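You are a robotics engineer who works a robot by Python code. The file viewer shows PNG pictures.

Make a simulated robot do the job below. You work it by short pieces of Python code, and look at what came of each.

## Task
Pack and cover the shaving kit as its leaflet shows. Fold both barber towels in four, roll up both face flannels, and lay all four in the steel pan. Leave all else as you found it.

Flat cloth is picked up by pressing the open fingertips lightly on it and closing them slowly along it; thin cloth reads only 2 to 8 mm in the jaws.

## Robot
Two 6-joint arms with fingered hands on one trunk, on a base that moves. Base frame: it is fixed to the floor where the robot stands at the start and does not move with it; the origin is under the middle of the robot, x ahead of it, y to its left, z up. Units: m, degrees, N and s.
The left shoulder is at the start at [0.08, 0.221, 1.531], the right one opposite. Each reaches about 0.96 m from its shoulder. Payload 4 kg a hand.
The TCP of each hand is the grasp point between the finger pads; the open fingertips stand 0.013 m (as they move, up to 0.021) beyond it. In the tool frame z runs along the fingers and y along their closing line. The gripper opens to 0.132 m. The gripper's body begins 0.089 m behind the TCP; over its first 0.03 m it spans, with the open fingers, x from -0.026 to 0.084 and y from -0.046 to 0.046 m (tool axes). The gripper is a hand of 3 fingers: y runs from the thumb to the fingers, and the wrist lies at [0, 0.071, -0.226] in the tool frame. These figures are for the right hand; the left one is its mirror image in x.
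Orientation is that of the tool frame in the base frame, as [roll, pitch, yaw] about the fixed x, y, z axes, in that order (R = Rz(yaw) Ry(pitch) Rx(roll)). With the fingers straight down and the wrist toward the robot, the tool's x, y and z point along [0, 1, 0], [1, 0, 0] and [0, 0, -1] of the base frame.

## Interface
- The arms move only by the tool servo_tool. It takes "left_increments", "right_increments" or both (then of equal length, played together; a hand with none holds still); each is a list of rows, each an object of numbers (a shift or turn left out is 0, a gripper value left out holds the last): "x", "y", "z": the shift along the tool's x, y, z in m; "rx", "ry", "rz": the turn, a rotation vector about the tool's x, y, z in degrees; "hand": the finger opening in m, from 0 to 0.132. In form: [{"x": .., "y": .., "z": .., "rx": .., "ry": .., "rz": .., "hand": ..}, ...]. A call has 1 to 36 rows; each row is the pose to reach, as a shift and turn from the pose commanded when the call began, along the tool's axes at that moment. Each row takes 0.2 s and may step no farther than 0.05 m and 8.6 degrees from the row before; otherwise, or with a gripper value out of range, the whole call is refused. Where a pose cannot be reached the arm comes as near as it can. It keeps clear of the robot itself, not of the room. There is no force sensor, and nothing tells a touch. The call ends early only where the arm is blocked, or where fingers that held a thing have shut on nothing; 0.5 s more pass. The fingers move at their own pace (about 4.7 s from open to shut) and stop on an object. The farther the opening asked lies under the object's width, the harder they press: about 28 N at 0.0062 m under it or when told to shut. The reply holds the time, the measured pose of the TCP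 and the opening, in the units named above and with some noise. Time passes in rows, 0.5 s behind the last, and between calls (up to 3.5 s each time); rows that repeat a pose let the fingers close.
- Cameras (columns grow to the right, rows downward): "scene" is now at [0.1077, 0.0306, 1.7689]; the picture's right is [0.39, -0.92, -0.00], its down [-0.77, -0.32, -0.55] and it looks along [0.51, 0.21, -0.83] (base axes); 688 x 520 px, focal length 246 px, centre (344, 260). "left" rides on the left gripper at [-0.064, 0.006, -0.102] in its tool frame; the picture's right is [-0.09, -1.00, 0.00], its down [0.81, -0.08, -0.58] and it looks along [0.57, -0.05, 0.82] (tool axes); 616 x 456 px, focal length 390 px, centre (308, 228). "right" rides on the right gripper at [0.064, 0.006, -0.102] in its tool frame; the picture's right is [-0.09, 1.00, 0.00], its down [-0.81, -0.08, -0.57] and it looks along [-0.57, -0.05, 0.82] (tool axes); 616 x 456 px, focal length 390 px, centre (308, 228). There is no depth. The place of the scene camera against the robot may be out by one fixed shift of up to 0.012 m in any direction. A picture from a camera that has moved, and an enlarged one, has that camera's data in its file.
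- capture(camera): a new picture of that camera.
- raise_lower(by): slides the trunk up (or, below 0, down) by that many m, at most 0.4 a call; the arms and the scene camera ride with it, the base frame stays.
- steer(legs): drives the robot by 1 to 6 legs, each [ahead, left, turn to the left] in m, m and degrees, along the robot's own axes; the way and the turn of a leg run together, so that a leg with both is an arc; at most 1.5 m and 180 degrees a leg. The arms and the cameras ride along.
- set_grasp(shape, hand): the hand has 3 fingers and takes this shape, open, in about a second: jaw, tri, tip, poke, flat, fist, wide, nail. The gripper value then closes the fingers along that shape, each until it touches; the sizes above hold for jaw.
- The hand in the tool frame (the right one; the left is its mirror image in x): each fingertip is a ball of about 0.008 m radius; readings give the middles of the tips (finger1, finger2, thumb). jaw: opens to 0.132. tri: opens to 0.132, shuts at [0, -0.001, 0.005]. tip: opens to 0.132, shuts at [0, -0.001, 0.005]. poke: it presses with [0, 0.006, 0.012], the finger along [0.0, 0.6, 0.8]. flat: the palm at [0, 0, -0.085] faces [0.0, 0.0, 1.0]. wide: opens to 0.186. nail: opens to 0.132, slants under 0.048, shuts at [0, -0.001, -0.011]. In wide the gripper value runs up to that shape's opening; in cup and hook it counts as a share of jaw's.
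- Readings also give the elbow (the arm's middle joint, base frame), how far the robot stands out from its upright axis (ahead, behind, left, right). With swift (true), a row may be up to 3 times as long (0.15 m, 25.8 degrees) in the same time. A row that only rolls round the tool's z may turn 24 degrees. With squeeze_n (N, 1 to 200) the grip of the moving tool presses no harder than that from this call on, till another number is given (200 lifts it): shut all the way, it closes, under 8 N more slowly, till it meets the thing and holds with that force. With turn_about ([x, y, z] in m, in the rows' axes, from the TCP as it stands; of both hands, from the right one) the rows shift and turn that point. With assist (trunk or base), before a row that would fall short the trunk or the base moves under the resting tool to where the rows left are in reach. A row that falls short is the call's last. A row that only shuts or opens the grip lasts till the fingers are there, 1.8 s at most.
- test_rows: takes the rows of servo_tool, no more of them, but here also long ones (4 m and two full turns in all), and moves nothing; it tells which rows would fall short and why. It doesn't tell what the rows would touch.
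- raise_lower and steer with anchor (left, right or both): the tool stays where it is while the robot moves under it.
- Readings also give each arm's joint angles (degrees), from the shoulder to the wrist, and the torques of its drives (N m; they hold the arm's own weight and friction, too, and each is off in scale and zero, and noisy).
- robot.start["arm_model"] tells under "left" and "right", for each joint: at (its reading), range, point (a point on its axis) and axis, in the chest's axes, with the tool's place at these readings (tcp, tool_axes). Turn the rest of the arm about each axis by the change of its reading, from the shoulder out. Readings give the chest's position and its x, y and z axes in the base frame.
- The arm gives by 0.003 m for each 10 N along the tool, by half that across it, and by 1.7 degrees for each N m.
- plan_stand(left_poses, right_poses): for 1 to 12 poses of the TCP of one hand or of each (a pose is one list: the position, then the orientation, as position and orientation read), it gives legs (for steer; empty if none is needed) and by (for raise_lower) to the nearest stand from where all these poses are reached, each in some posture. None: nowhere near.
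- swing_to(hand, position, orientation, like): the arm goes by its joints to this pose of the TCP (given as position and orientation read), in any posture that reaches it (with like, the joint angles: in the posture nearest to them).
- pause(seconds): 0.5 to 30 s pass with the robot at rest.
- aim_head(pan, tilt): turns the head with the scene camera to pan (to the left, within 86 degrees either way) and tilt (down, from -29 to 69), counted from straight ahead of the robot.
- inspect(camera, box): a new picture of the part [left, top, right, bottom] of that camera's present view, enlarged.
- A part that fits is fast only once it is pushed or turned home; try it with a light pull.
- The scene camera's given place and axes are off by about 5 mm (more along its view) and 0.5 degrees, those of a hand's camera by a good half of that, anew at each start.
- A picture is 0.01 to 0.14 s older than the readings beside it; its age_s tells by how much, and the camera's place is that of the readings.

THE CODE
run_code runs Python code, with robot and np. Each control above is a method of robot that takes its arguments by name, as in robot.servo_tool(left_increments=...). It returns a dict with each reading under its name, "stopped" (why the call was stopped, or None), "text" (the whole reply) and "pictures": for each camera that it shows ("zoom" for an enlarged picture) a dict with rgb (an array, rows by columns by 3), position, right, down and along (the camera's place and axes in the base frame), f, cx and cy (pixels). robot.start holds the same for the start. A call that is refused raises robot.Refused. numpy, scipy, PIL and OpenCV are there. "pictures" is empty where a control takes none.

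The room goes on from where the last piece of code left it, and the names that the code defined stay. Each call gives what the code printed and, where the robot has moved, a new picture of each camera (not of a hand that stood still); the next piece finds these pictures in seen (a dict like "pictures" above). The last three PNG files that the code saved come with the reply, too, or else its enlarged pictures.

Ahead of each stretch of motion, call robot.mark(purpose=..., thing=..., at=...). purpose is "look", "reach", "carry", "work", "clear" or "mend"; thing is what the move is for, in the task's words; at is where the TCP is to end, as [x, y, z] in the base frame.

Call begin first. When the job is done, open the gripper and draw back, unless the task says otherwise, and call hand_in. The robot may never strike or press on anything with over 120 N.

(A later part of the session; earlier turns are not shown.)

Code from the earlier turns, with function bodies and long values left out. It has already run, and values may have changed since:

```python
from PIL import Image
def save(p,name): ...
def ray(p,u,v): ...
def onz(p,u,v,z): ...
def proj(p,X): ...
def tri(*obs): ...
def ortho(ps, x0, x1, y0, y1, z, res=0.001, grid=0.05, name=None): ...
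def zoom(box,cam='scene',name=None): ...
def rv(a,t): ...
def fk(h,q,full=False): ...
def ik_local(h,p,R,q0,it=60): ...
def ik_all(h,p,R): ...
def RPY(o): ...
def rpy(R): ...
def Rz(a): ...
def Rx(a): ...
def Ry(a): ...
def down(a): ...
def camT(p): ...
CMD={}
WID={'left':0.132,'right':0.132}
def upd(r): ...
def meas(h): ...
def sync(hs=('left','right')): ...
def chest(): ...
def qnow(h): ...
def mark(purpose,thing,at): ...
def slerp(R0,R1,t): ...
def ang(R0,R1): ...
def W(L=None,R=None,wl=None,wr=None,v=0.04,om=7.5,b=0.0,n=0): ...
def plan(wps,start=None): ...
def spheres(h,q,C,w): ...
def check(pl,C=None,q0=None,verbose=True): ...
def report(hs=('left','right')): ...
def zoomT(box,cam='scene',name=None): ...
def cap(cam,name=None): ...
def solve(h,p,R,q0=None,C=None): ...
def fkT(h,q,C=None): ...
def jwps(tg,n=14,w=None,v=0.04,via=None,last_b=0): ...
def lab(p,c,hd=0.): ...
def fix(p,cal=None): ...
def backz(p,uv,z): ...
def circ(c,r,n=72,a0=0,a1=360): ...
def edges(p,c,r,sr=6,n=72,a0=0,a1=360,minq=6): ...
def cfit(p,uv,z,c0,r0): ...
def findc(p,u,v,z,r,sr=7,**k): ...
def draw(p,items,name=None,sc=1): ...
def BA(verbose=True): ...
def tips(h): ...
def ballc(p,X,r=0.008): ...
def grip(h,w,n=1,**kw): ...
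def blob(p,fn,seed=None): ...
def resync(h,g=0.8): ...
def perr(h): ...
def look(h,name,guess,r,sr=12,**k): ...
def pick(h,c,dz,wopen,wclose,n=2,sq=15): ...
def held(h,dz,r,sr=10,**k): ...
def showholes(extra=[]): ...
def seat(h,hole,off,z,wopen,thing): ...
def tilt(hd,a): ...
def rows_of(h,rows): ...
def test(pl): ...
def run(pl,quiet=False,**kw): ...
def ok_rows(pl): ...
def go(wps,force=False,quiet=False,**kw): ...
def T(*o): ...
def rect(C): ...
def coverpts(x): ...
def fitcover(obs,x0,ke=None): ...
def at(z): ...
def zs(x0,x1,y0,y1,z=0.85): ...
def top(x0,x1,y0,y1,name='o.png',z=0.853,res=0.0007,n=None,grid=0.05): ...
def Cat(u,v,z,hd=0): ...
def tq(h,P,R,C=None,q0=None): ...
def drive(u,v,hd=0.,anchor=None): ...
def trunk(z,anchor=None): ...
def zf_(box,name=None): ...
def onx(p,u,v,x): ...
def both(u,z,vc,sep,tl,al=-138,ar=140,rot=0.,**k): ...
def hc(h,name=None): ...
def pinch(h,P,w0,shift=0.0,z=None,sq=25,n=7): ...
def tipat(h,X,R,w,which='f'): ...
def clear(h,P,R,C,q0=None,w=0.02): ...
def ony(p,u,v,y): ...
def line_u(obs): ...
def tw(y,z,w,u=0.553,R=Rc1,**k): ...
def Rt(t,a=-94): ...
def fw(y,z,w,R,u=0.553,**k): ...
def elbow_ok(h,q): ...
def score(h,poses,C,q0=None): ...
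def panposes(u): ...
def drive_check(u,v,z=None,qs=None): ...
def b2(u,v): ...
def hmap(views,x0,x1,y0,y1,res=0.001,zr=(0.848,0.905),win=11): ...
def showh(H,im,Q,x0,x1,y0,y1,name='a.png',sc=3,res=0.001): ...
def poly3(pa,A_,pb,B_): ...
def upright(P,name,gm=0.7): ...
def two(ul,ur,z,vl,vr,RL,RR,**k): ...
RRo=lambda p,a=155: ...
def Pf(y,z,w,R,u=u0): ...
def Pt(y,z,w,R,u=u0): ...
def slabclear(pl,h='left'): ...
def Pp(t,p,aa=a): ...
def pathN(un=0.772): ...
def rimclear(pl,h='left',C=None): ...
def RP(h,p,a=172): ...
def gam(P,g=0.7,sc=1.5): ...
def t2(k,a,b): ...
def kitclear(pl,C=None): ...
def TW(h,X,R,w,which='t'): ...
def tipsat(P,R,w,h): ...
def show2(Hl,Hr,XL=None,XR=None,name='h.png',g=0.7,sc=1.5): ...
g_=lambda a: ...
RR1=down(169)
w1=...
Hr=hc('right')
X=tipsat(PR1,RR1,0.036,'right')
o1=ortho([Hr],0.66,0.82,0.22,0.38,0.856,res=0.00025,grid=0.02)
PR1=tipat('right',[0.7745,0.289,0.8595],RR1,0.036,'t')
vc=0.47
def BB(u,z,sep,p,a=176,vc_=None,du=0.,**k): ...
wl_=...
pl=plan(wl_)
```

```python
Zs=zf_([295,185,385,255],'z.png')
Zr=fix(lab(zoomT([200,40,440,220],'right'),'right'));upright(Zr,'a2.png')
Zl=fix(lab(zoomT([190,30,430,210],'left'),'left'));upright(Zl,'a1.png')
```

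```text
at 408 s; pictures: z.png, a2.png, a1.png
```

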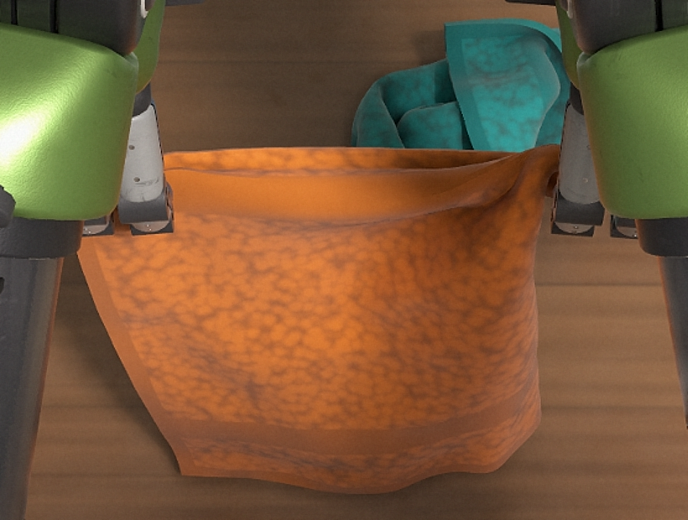

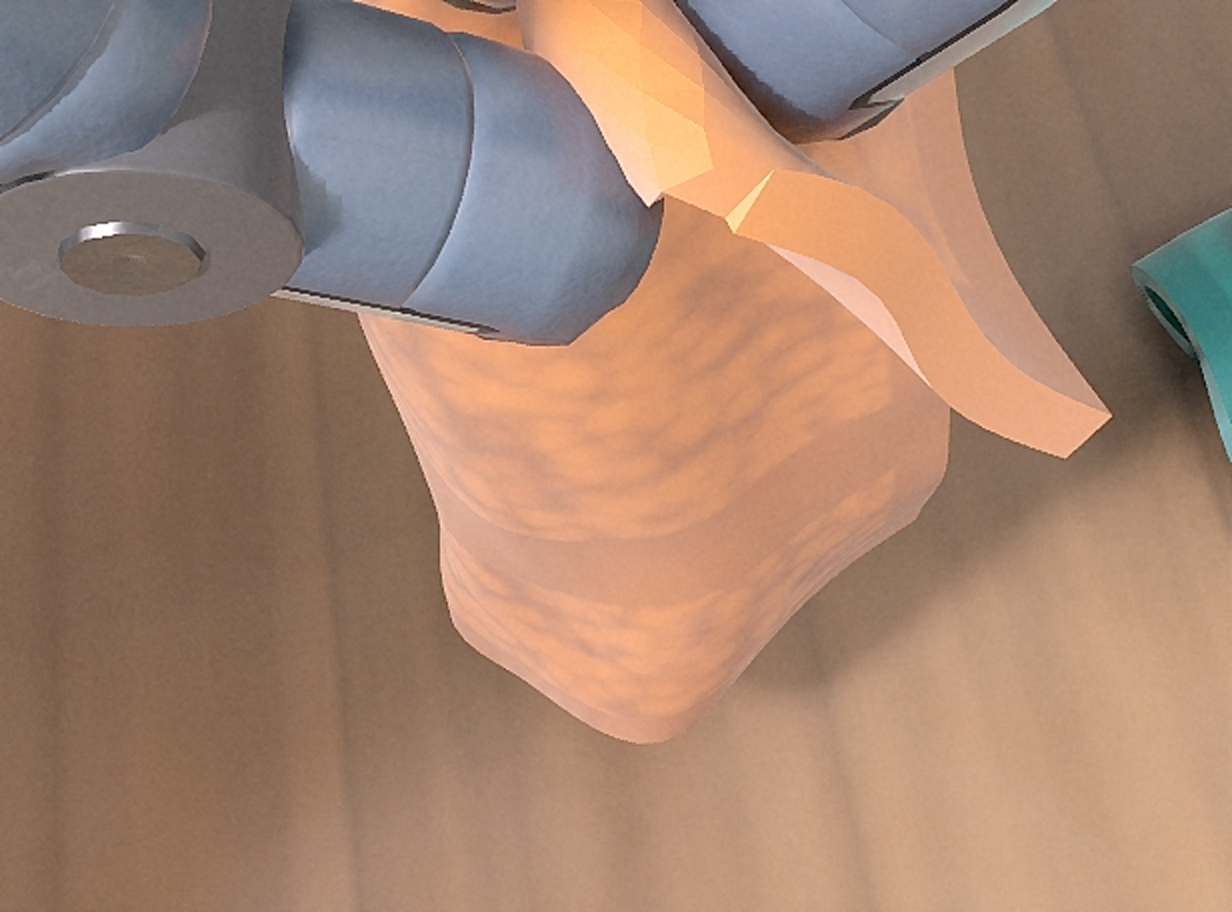

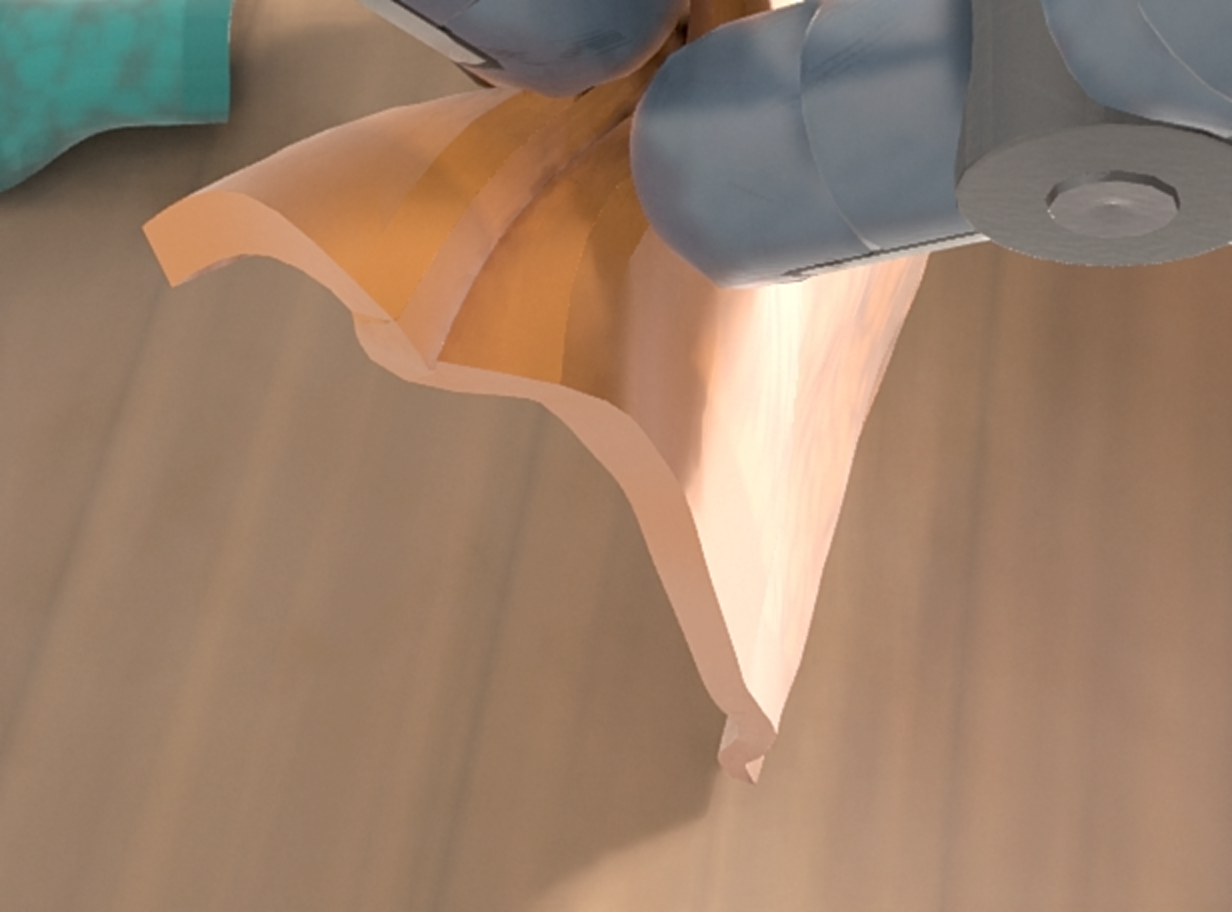

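```python
def up2(P,x,y,sc=2):
    h,w=np.asarray(P['rgb']).shape[:2];return (P,w-x/sc,h-y/sc)
print('LB',tri((Zs,180,474),up2(Zl,755,780)))
print('bottom hem',poly3(Zs,[(300,488),(365,492),(430,480),(470,474),(495,471),(520,445),(540,422)],Zr,[up2(Zr,x,y)[1:] for x,y in [(440,570),(455,630),(540,690),(650,743),(700,715),(790,610),(915,520),(948,460)]]).round(3))
for px in [(80,255),(180,474),(538,280),(541,410)]: print(px,onx(Zs,*px,0.665))
```

```text
LB (array([0.6632, 0.5655, 0.8657]), [0.0009, 0.0009])
bottom hem [[0.809 0.518 0.595 0.   ]
 [0.76  0.473 0.676 0.   ]
 [0.721 0.435 0.76  0.   ]
 [0.702 0.414 0.8   0.   ]
 [0.651 0.407 0.889 0.   ]
 [0.659 0.395 0.902 0.   ]
 [0.664 0.387 0.915 0.   ]]
(80, 255) [0.665  0.5915 1.0457]
(180, 474) [0.665  0.5667 0.8618]
(538, 280) [0.665  0.3962 1.0288]
(541, 410) [0.665  0.3866 0.924 ]
at 408 s; pictures: none, as the robot has not moved
```

```python
def B2(ul,zl,ur,zr,p,a=176,sep=0.19,vc_=None,**k):
    v_=vc if vc_ is None else vc_
    return W(L=([ul,v_+sep/2,zl],RP('left',p,a)),R=([ur,v_-sep/2,zr],RP('right',p,a)),**k)
wd=[B2(0.715,1.10,0.715,1.078,4,175,v=0.018),B2(0.708,1.08,0.708,1.056,6,175,v=0.012,b=0.006),B2(0.655,1.045,0.658,1.022,10,v=0.018,b=0.03),B2(0.575,0.988,0.585,0.972,14,v=0.02,b=0.03),B2(0.505,0.93,0.523,0.922,16,v=0.02,b=0.02),B2(0.462,0.882,0.485,0.882,14,v=0.016)]
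pl=plan(wd);print(kitclear(pl))
mark('work','orange face flannel',wd[-1]['left'][0])
go(wd)
show2(hc('left'),hc('right'))
top(0.38,0.80,0.28,0.68,res=0.0005)
```

```text
0.041
left rows 23 ikerr 0.0002@3 qmin [ -36  -26  105  -38  -93 -165] qmax [ -15   26  126  -14  -55 -130] dq 4.0 leaf 0.544 tab 0.098
right rows 23 ikerr 0.0000@17 qmin [ -35  -22  104  -37  -92 -163] qmax [ -17   25  122  -15  -56 -131] dq 3.0 leaf 0.310 tab 0.098
arm-arm 0.068
STOPPED stopped in row 23 (left hand): the held thing left the tool; the commanded pose is now the measured one ['stopped in row 23 (left hand): the held thing left the tool; the commanded pose is now the measured one']
left p [0.461  0.5653 0.8814] err mm [-1.   0.3 -0.6] deg 0.2 w 0.0 q [ -36  -26  122  -38  -56 -129]
right p [0.4843 0.3758 0.8816] err mm [-0.7  0.8 -0.4] deg 0.3 w 0.0115 q [ -36  -22  119  -38  -56 -130]
Traceback (most recent call last):
  File "code157", line 7, in <module>
    go(wd)
    ~~^^^^
  File "code35", line 25, in go
    if not run(pl,quiet=quiet,**kw): raise RuntimeError('stopped')
                                     ^^^^^^^^^^^^^^^^^^^^^^^^^^^^^
RuntimeError: stopped
at 413 s; pictures: scene, right, left
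```

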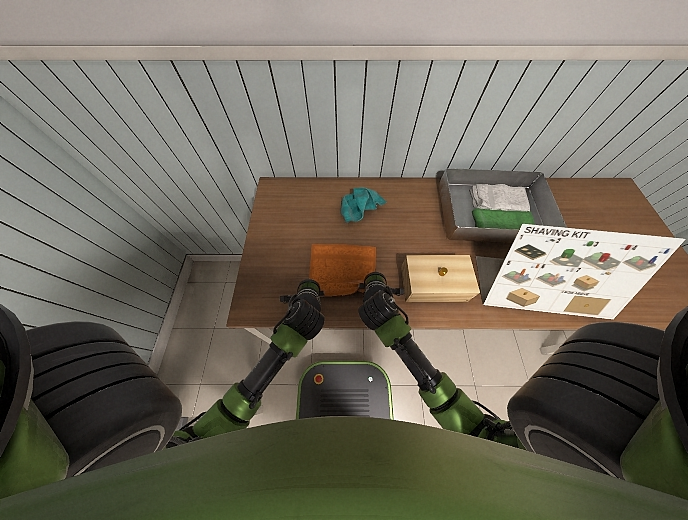

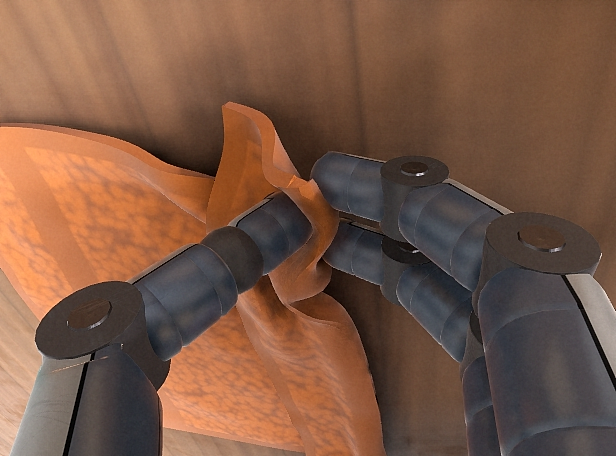

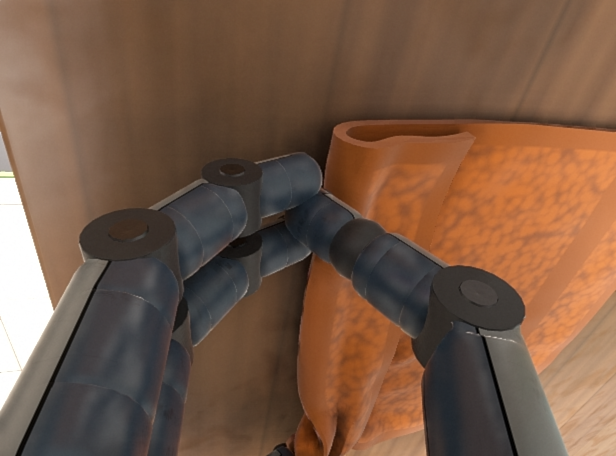

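```python
Hl=hc('left');Hr=hc('right');show2(Hl,Hr)
top(0.40,0.78,0.28,0.68,res=0.0005)
o1=ortho([Hl],0.42,0.62,0.36,0.64,0.86,res=0.0004,grid=0.02);o2=ortho([Hr],0.42,0.62,0.30,0.58,0.86,res=0.0004,grid=0.02)
Image.fromarray(np.hstack([g_(o1),g_(o2)])).save('a1.png')
print(CMD,WID)
```

```text
{'left': (array([0.461 , 0.5653, 0.8814]), array([[ 0.0697, -0.9681,  0.2407],
       [-0.9974, -0.0715,  0.0015],
       [ 0.0157, -0.2402, -0.9706]])), 'right': (array([0.4843, 0.3758, 0.8816]), array([[-0.0715, -0.9671,  0.2441],
       [-0.9973,  0.0732, -0.0022],
       [-0.0157, -0.2436, -0.9698]]))} {'left': np.float64(0.0), 'right': np.float64(0.0)}
at 413 s; pictures: h.png, o.png, a1.png
```

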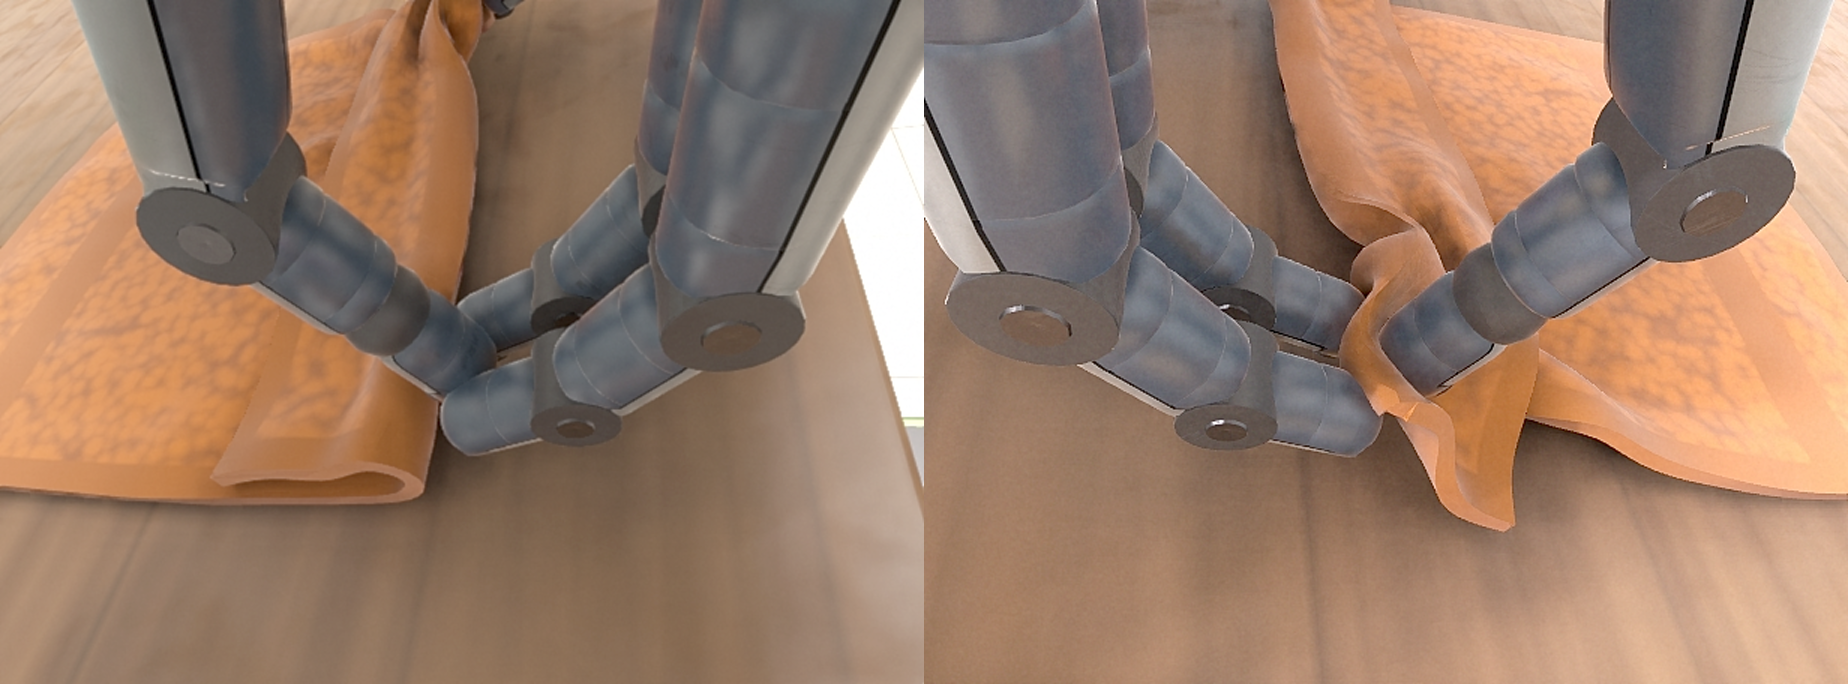

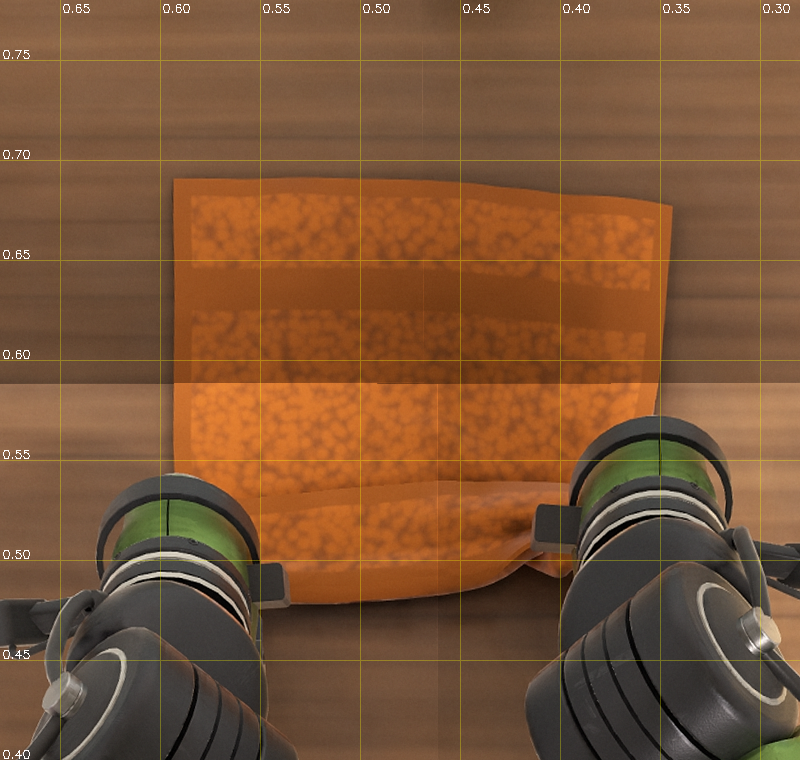

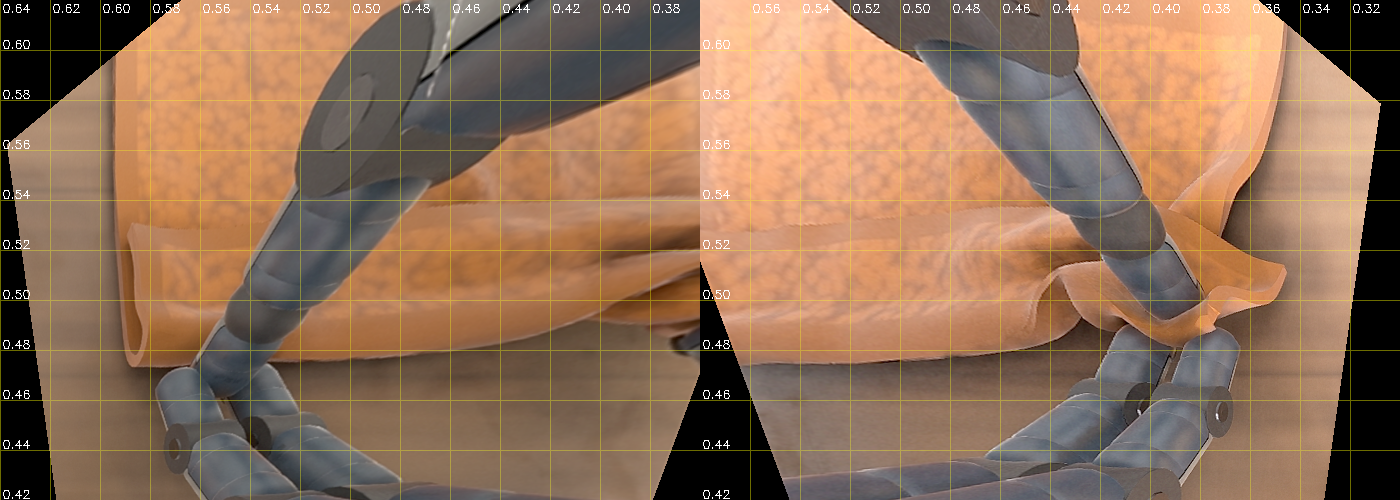

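```python
Rr=RP('right',6,176)
wr=[W(R=TW('right',[0.493,0.359,0.8705],RP('right',9,176),0.012),v=0.007),
    W(L=([0.468,0.56,0.893],RP('left',13,177)),R=TW('right',[0.491,0.359,0.8705],Rr,0.032),wl=0.028,wr=0.032,n=5),
    W(L=([0.478,0.55,0.897],RP('left',12,178)),R=TW('right',[0.483,0.361,0.880],Rr,0.038),wl=0.04,wr=0.038,n=2,b=0.005),
    W(L=([0.486,0.542,0.899],RP('left',11,178)),R=([0.470,0.385,0.905],RP('right',9,178)),wr=0.04,v=0.014,b=0.008),
    W(L=([0.488,0.54,0.90],RP('left',10,178)),R=([0.485,0.40,0.905],RP('right',10,178)),v=0.014)]
pl=plan(wr);print(kitclear(pl))
mark('work','orange face flannel',wr[-1]['right'][0])
go(wr)
Hl=hc('left');Hr=hc('right');show2(Hl,Hr)
top(0.40,0.78,0.28,0.68,res=0.0005)
o1=ortho([Hl],0.42,0.62,0.36,0.64,0.86,res=0.0004,grid=0.02);o2=ortho([Hr],0.42,0.62,0.30,0.58,0.86,res=0.0004,grid=0.02)
Image.fromarray(np.hstack([g_(o1),g_(o2)])).save('a1.png')
```

```text
0.025
left rows 15 ikerr 0.0001@8 qmin [ -35  -26  121  -38  -62 -139] qmax [ -34  -18  123  -30  -55 -130] dq 1.0 leaf 0.518 tab 0.097
right rows 15 ikerr 0.0001@10 qmin [ -37  -23  119  -35  -65 -140] qmax [ -30  -17  123  -27  -57 -133] dq 3.0 leaf 0.295 tab 0.090
arm-arm 0.025
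left p [0.4881 0.5403 0.8998] err mm [ 0.1  0.3 -0.2] deg 0.3 w 0.0395 q [ -35  -19  121  -31  -62 -139]
right p [0.4854 0.4001 0.9055] err mm [0.4 0.1 0.5] deg 0.2 w 0.0382 q [ -37  -18  122  -32  -65 -137]
at 417 s; pictures: scene, right, left, h.png, o.png, a1.png
```

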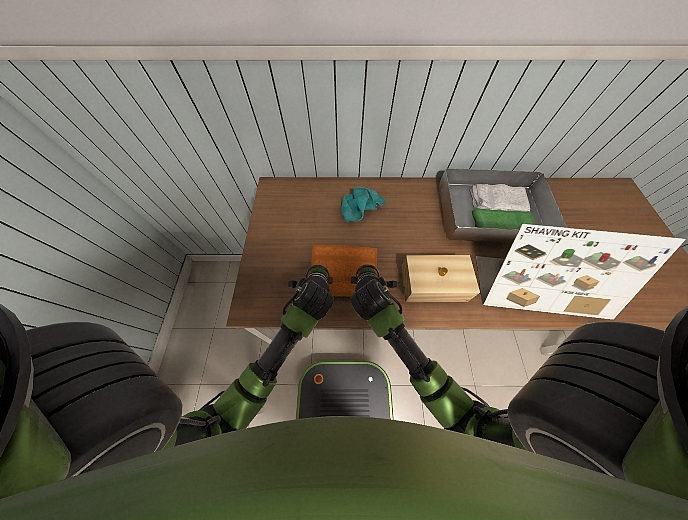

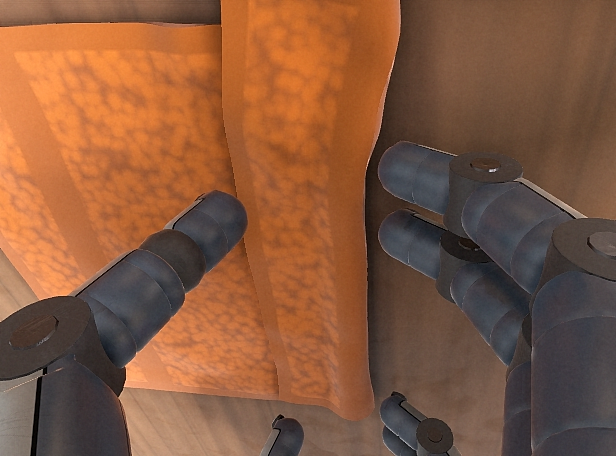

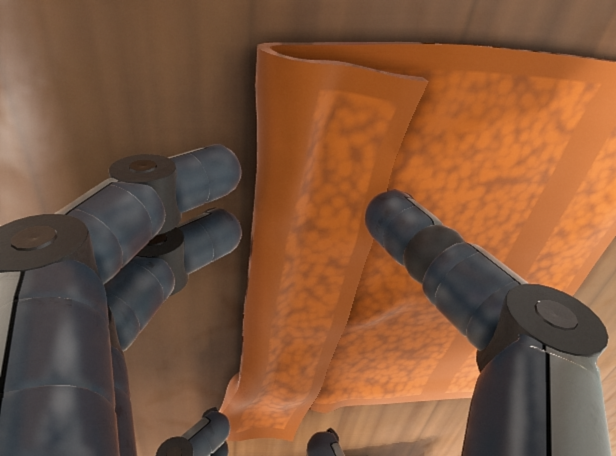

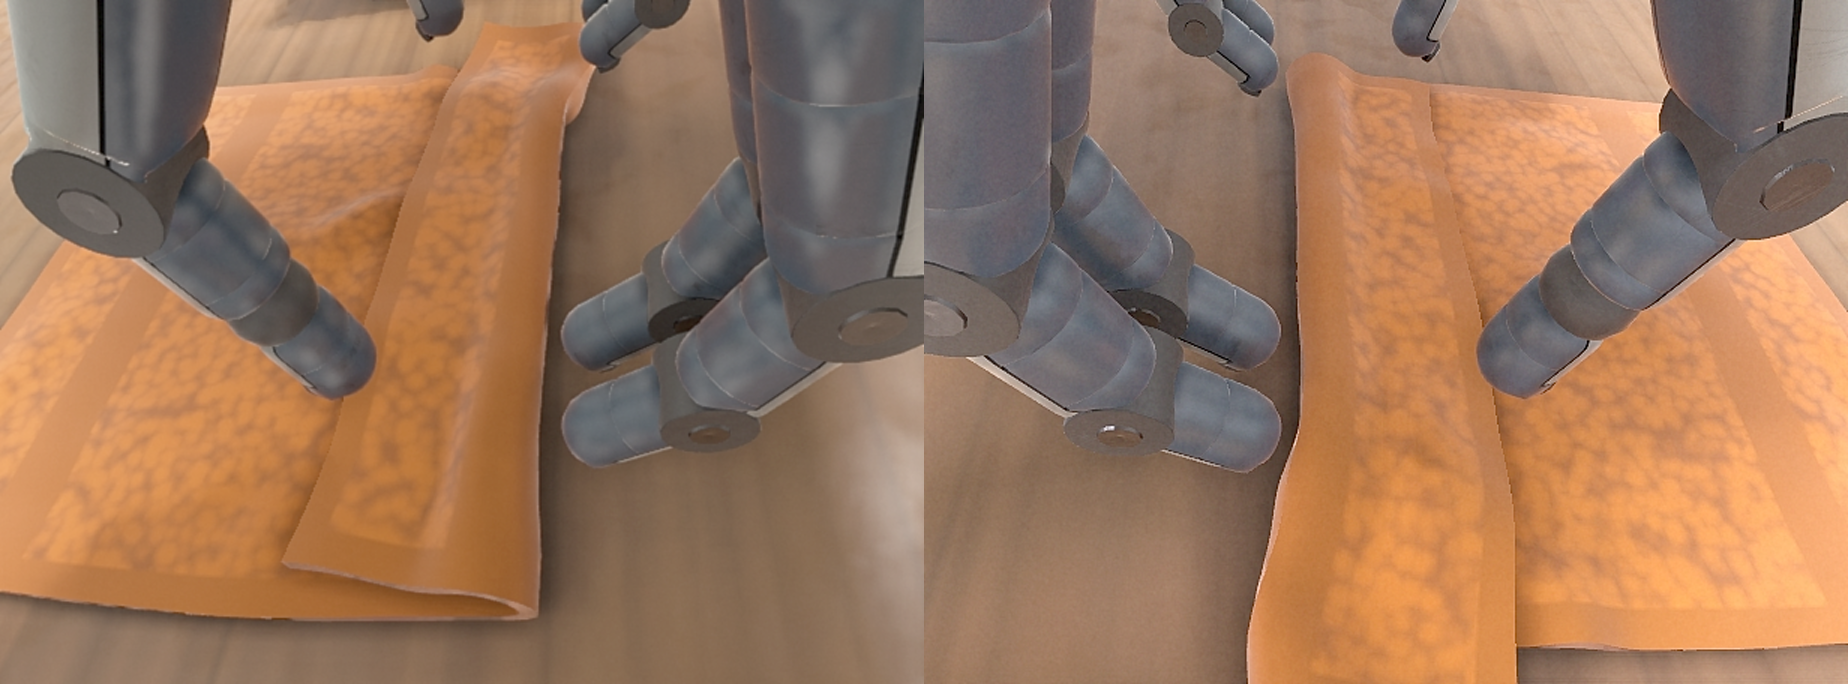

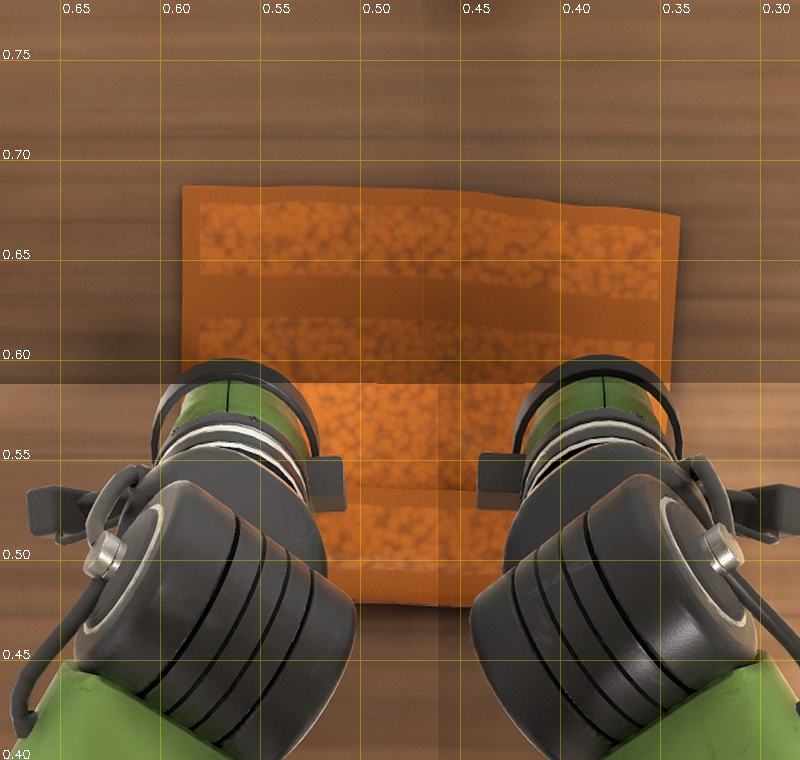

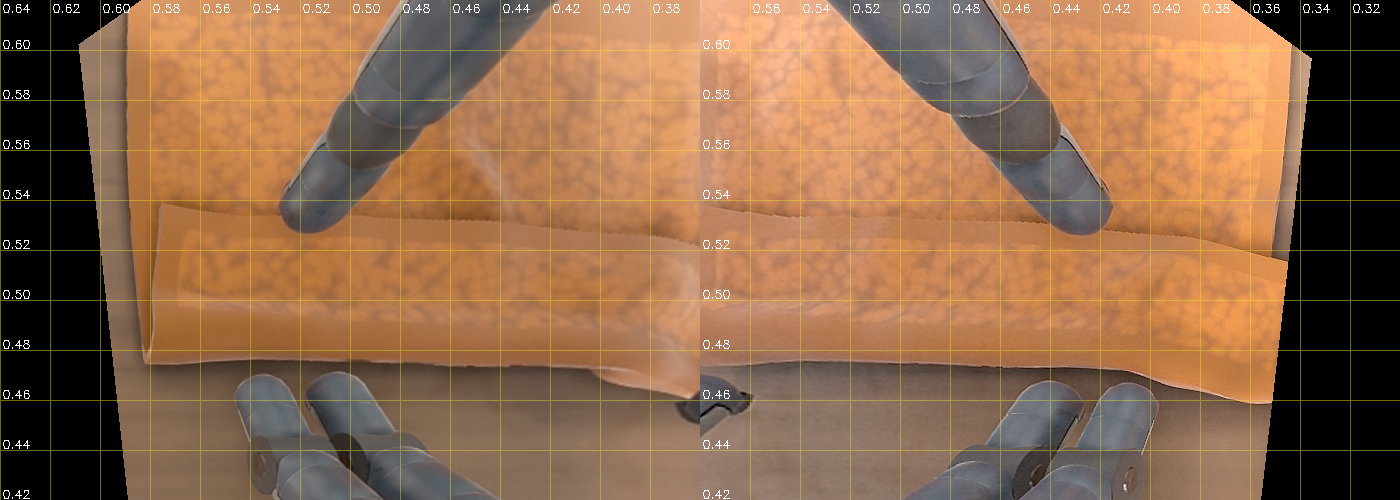

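```python
def prof(Hl,Hr,x0,x1,vs=(0.54,0.50,0.47,0.44,0.40),zr=(0.85,0.90),name='a2.png',y0=0.33,y1=0.61):
    Hh,im,Q=hmap([Hl,Hr],x0,x1,y0,y1,zr=zr,win=9);showh(Hh,im,Q,x0,x1,y0,y1,name=name,sc=3)
    us=np.arange(x0+0.01,x1-0.004,0.006);print('u    ',' '.join('%.3f'%u for u in us))
    for v in vs:
        c=int((y1-v)/0.001);print('%.3f'%v,' '.join(('%.3f'%Hh[int((x1-u)/0.001),c]) if Q[int((x1-u)/0.001),c]>0.5 else '  -  ' for u in us))
prof(Hl,Hr,0.46,0.58)
```

```text
u     0.470 0.476 0.482 0.488 0.494 0.500 0.506 0.512 0.518 0.524 0.530 0.536 0.542 0.548 0.554 0.560 0.566 0.572
0.540 0.862 0.856 0.854 0.868 0.866 0.861 0.861 0.861 0.861 0.862 0.864 0.855 0.855 0.855 0.855 0.855 0.855 0.855
0.500 0.887 0.880 0.858 0.864 0.863 0.862 0.862 0.889 0.888 0.878 0.878 0.878   -     -   0.869 0.880   -     -  
0.470 0.867 0.868 0.855 0.866 0.856 0.862 0.862 0.862 0.862 0.855 0.855 0.855 0.855 0.855 0.871 0.884   -   0.853
0.440 0.879 0.858 0.850 0.865 0.864 0.863 0.863 0.863 0.863 0.864 0.869 0.857 0.858 0.858 0.869 0.861 0.900   -  
0.400 0.861 0.861 0.868   -   0.867 0.867 0.867 0.865 0.873 0.866 0.861 0.869 0.855 0.855 0.855 0.855 0.855 0.855
at 417 s; pictures: a2.png
```

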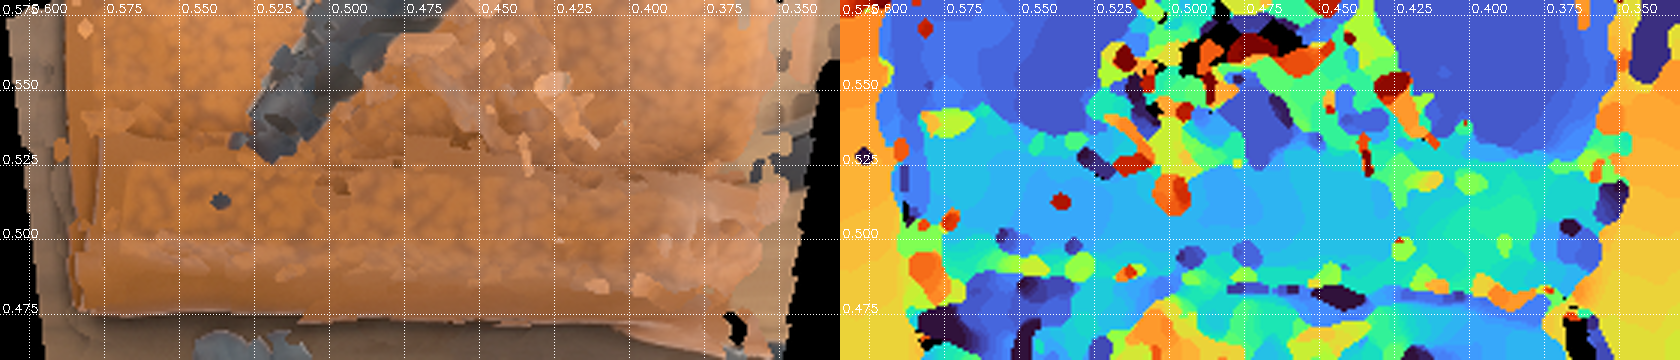

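```python
def FT(h,v,F,T,a=178):
    "pose and opening that put the fingertips' middle at F=(u,z) and the thumb tip at T=(u,z)"
    d=np.array(T)-np.array(F);L=np.hypot(*d);s=np.sqrt(L*L-0.001**2);p=np.degrees(np.arctan2(d[1],d[0])-np.arctan2(0.001,s));w=s-0.016
    R=RP(h,p,a);m=(np.array(F)+np.array(T))/2
    return (np.array([m[0],v,m[1]])-R@np.array([0,0,0.0045]),R),max(w,0.0),p
def WFT(FL,TL,FR=None,TR=None,vs=(0.54,0.40),**k):
    l,wl,pl_=FT('left',vs[0],FL,TL);r,wr,pr=FT('right',vs[1],FR or FL,TR or TL)
    return W(L=l,R=r,wl=wl,wr=wr,**k)
w1=[WFT((0.457,0.868),(0.513,0.877),(0.454,0.868),(0.510,0.877),v=0.012),WFT((0.457,0.8597),(0.513,0.8685),(0.454,0.8597),(0.510,0.8690),v=0.005)]
w2=[WFT((0.457,0.8597),(0.493,0.8685),(0.454,0.8597),(0.490,0.8690),n=5)]
print([(round(w['wleft'],4),w['left'][0]) for w in w1+w2])
pl=plan(w1+w2);print(kitclear(pl))
mark('reach','orange face flannel',w1[-1]['left'][0])
go(w1,quiet=True);report()
show2(hc('left'),hc('right'),name='a1.png')
mark('work','orange face flannel',w2[-1]['left'][0])
go(w2,quiet=True);report()
Hl=hc('left');Hr=hc('right');show2(Hl,Hr)
```

```text
[(np.float64(0.0407), array([0.4844, 0.54  , 0.877 ])), (np.float64(0.0407), array([0.4844, 0.54  , 0.8686])), (np.float64(0.021), array([0.474 , 0.54  , 0.8685]))]
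0.056
left p [0.4845 0.5404 0.8689] err mm [0.1 0.4 0.3] deg 0.2 w 0.0395 q [ -34  -18  116  -30  -60 -138]
right p [0.4814 0.4003 0.8687] err mm [ 0.   0.3 -0.1] deg 0.3 w 0.0382 q [ -37  -18  116  -32  -61 -134]
left p [0.4742 0.5401 0.8686] err mm [0.1 0.1 0.1] deg 0.2 w 0.0205 q [ -38  -22  117  -37  -57 -131]
right p [0.4711 0.4    0.869 ] err mm [0.1 0.  0.3] deg 0.2 w 0.0132 q [ -41  -21  117  -40  -58 -127]
at 420 s; pictures: scene, right, left, a1.png, h.png
```

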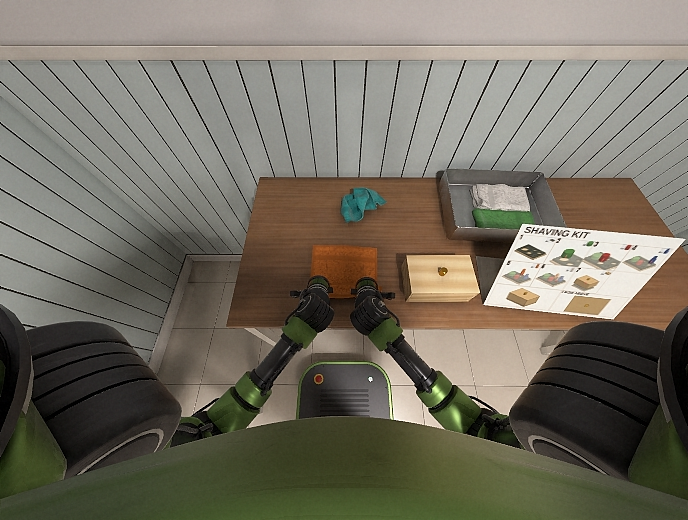

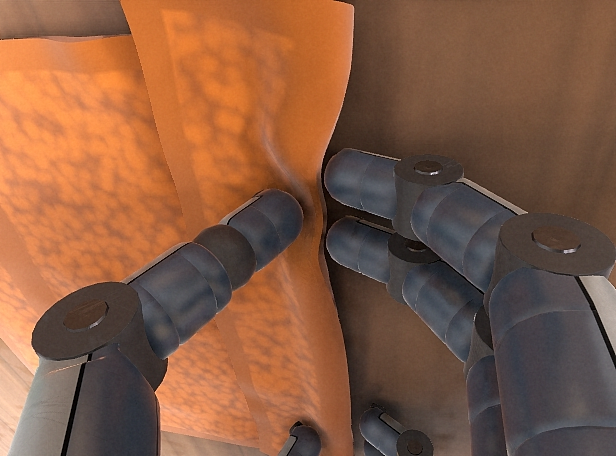

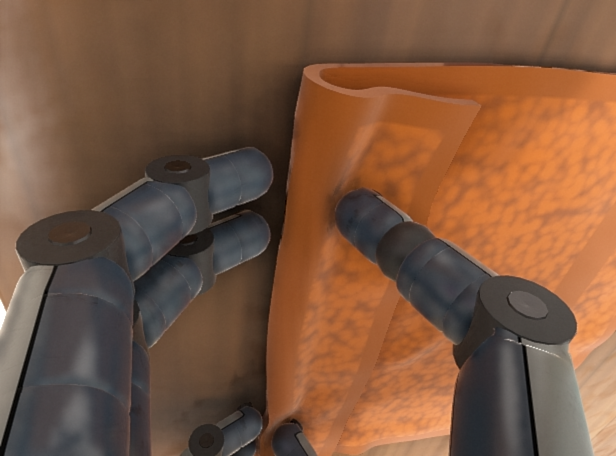

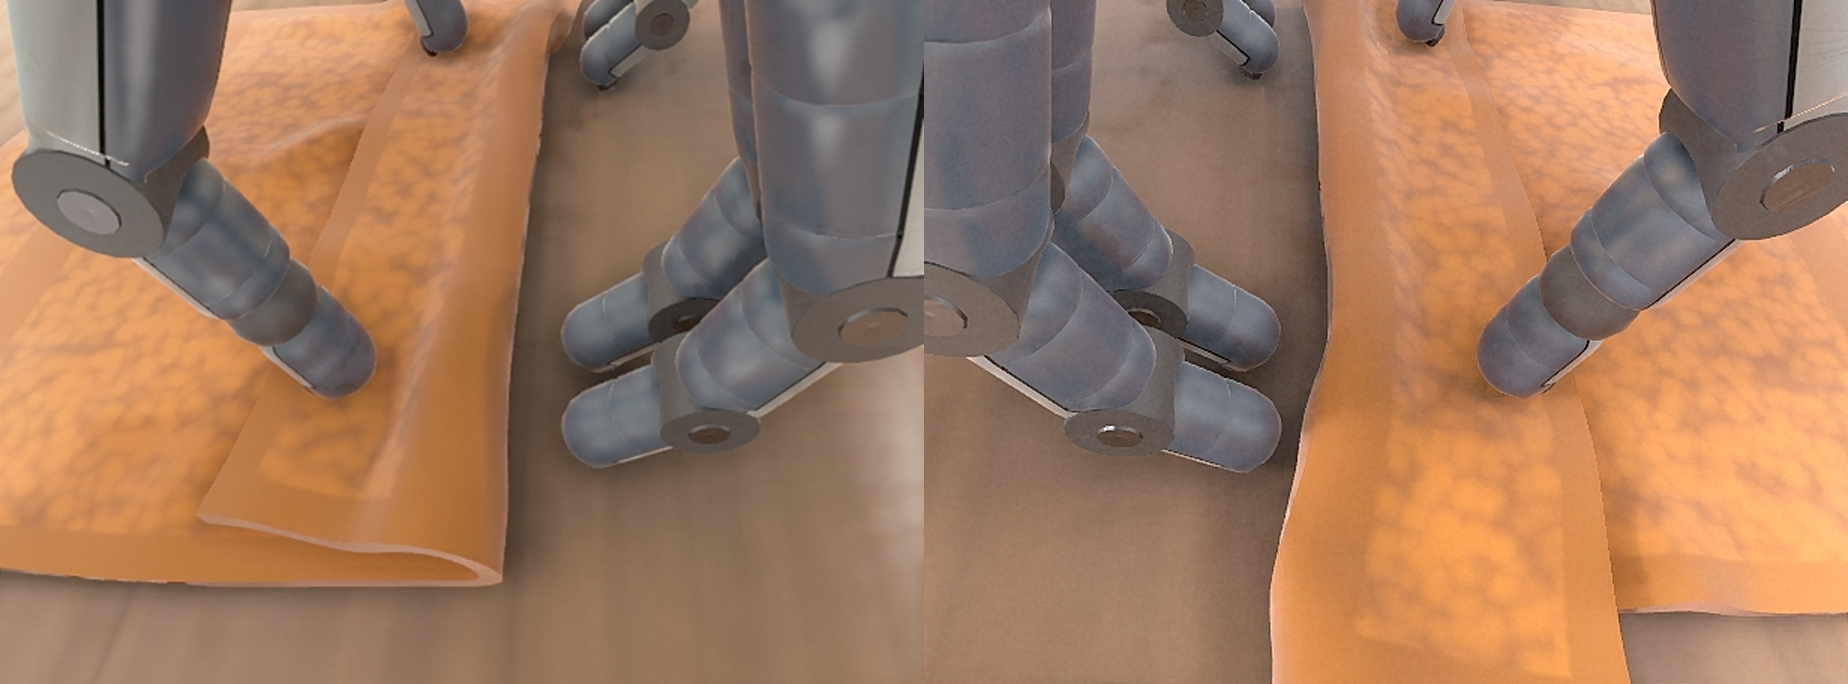

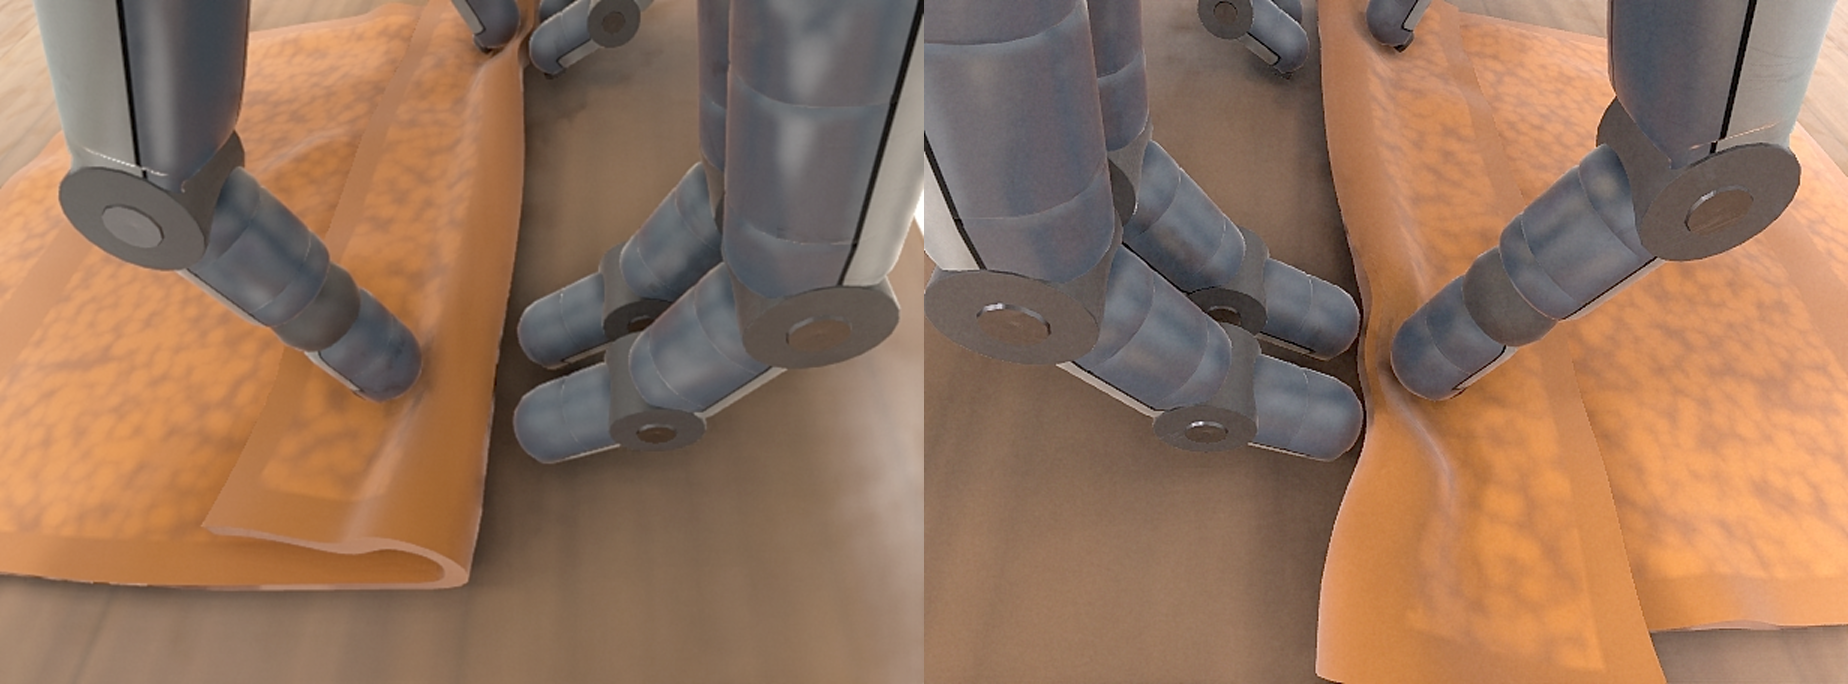

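```python
w1=[WFT((0.462,0.8597),(0.503,0.872),(0.458,0.8597),(0.500,0.873),n=3),WFT((0.463,0.8594),(0.503,0.8642),(0.459,0.8594),(0.500,0.8645),n=2)]
w2=[WFT((0.472,0.8600),(0.498,0.8642),(0.468,0.8600),(0.494,0.8645),n=4)]
go(w1,quiet=True);report()
go(w2+[W(wl=0.0,wr=0.0,n=3)],quiet=True,squeeze_n=25);report()
Hl=hc('left');Hr=hc('right');show2(Hl,Hr)
```

```text
left p [0.4827 0.5403 0.8674] err mm [0.1 0.3 1.1] deg 0.1 w 0.0245 q [ -33  -17  116  -28  -62 -140]
right p [0.4791 0.4002 0.8672] err mm [0.1 0.2 0.8] deg 0.3 w 0.0257 q [ -36  -17  116  -29  -63 -137]
left p [0.4845 0.5397 0.8662] err mm [ 0.1 -0.3 -0.4] deg 0.1 w 0.0138 q [ -34  -18  116  -29  -60 -138]
right p [0.48   0.4003 0.8668] err mm [-0.4  0.3  0.1] deg 0.2 w 0.0123 q [ -37  -18  116  -32  -61 -135]
at 424 s; pictures: scene, right, left, h.png
```

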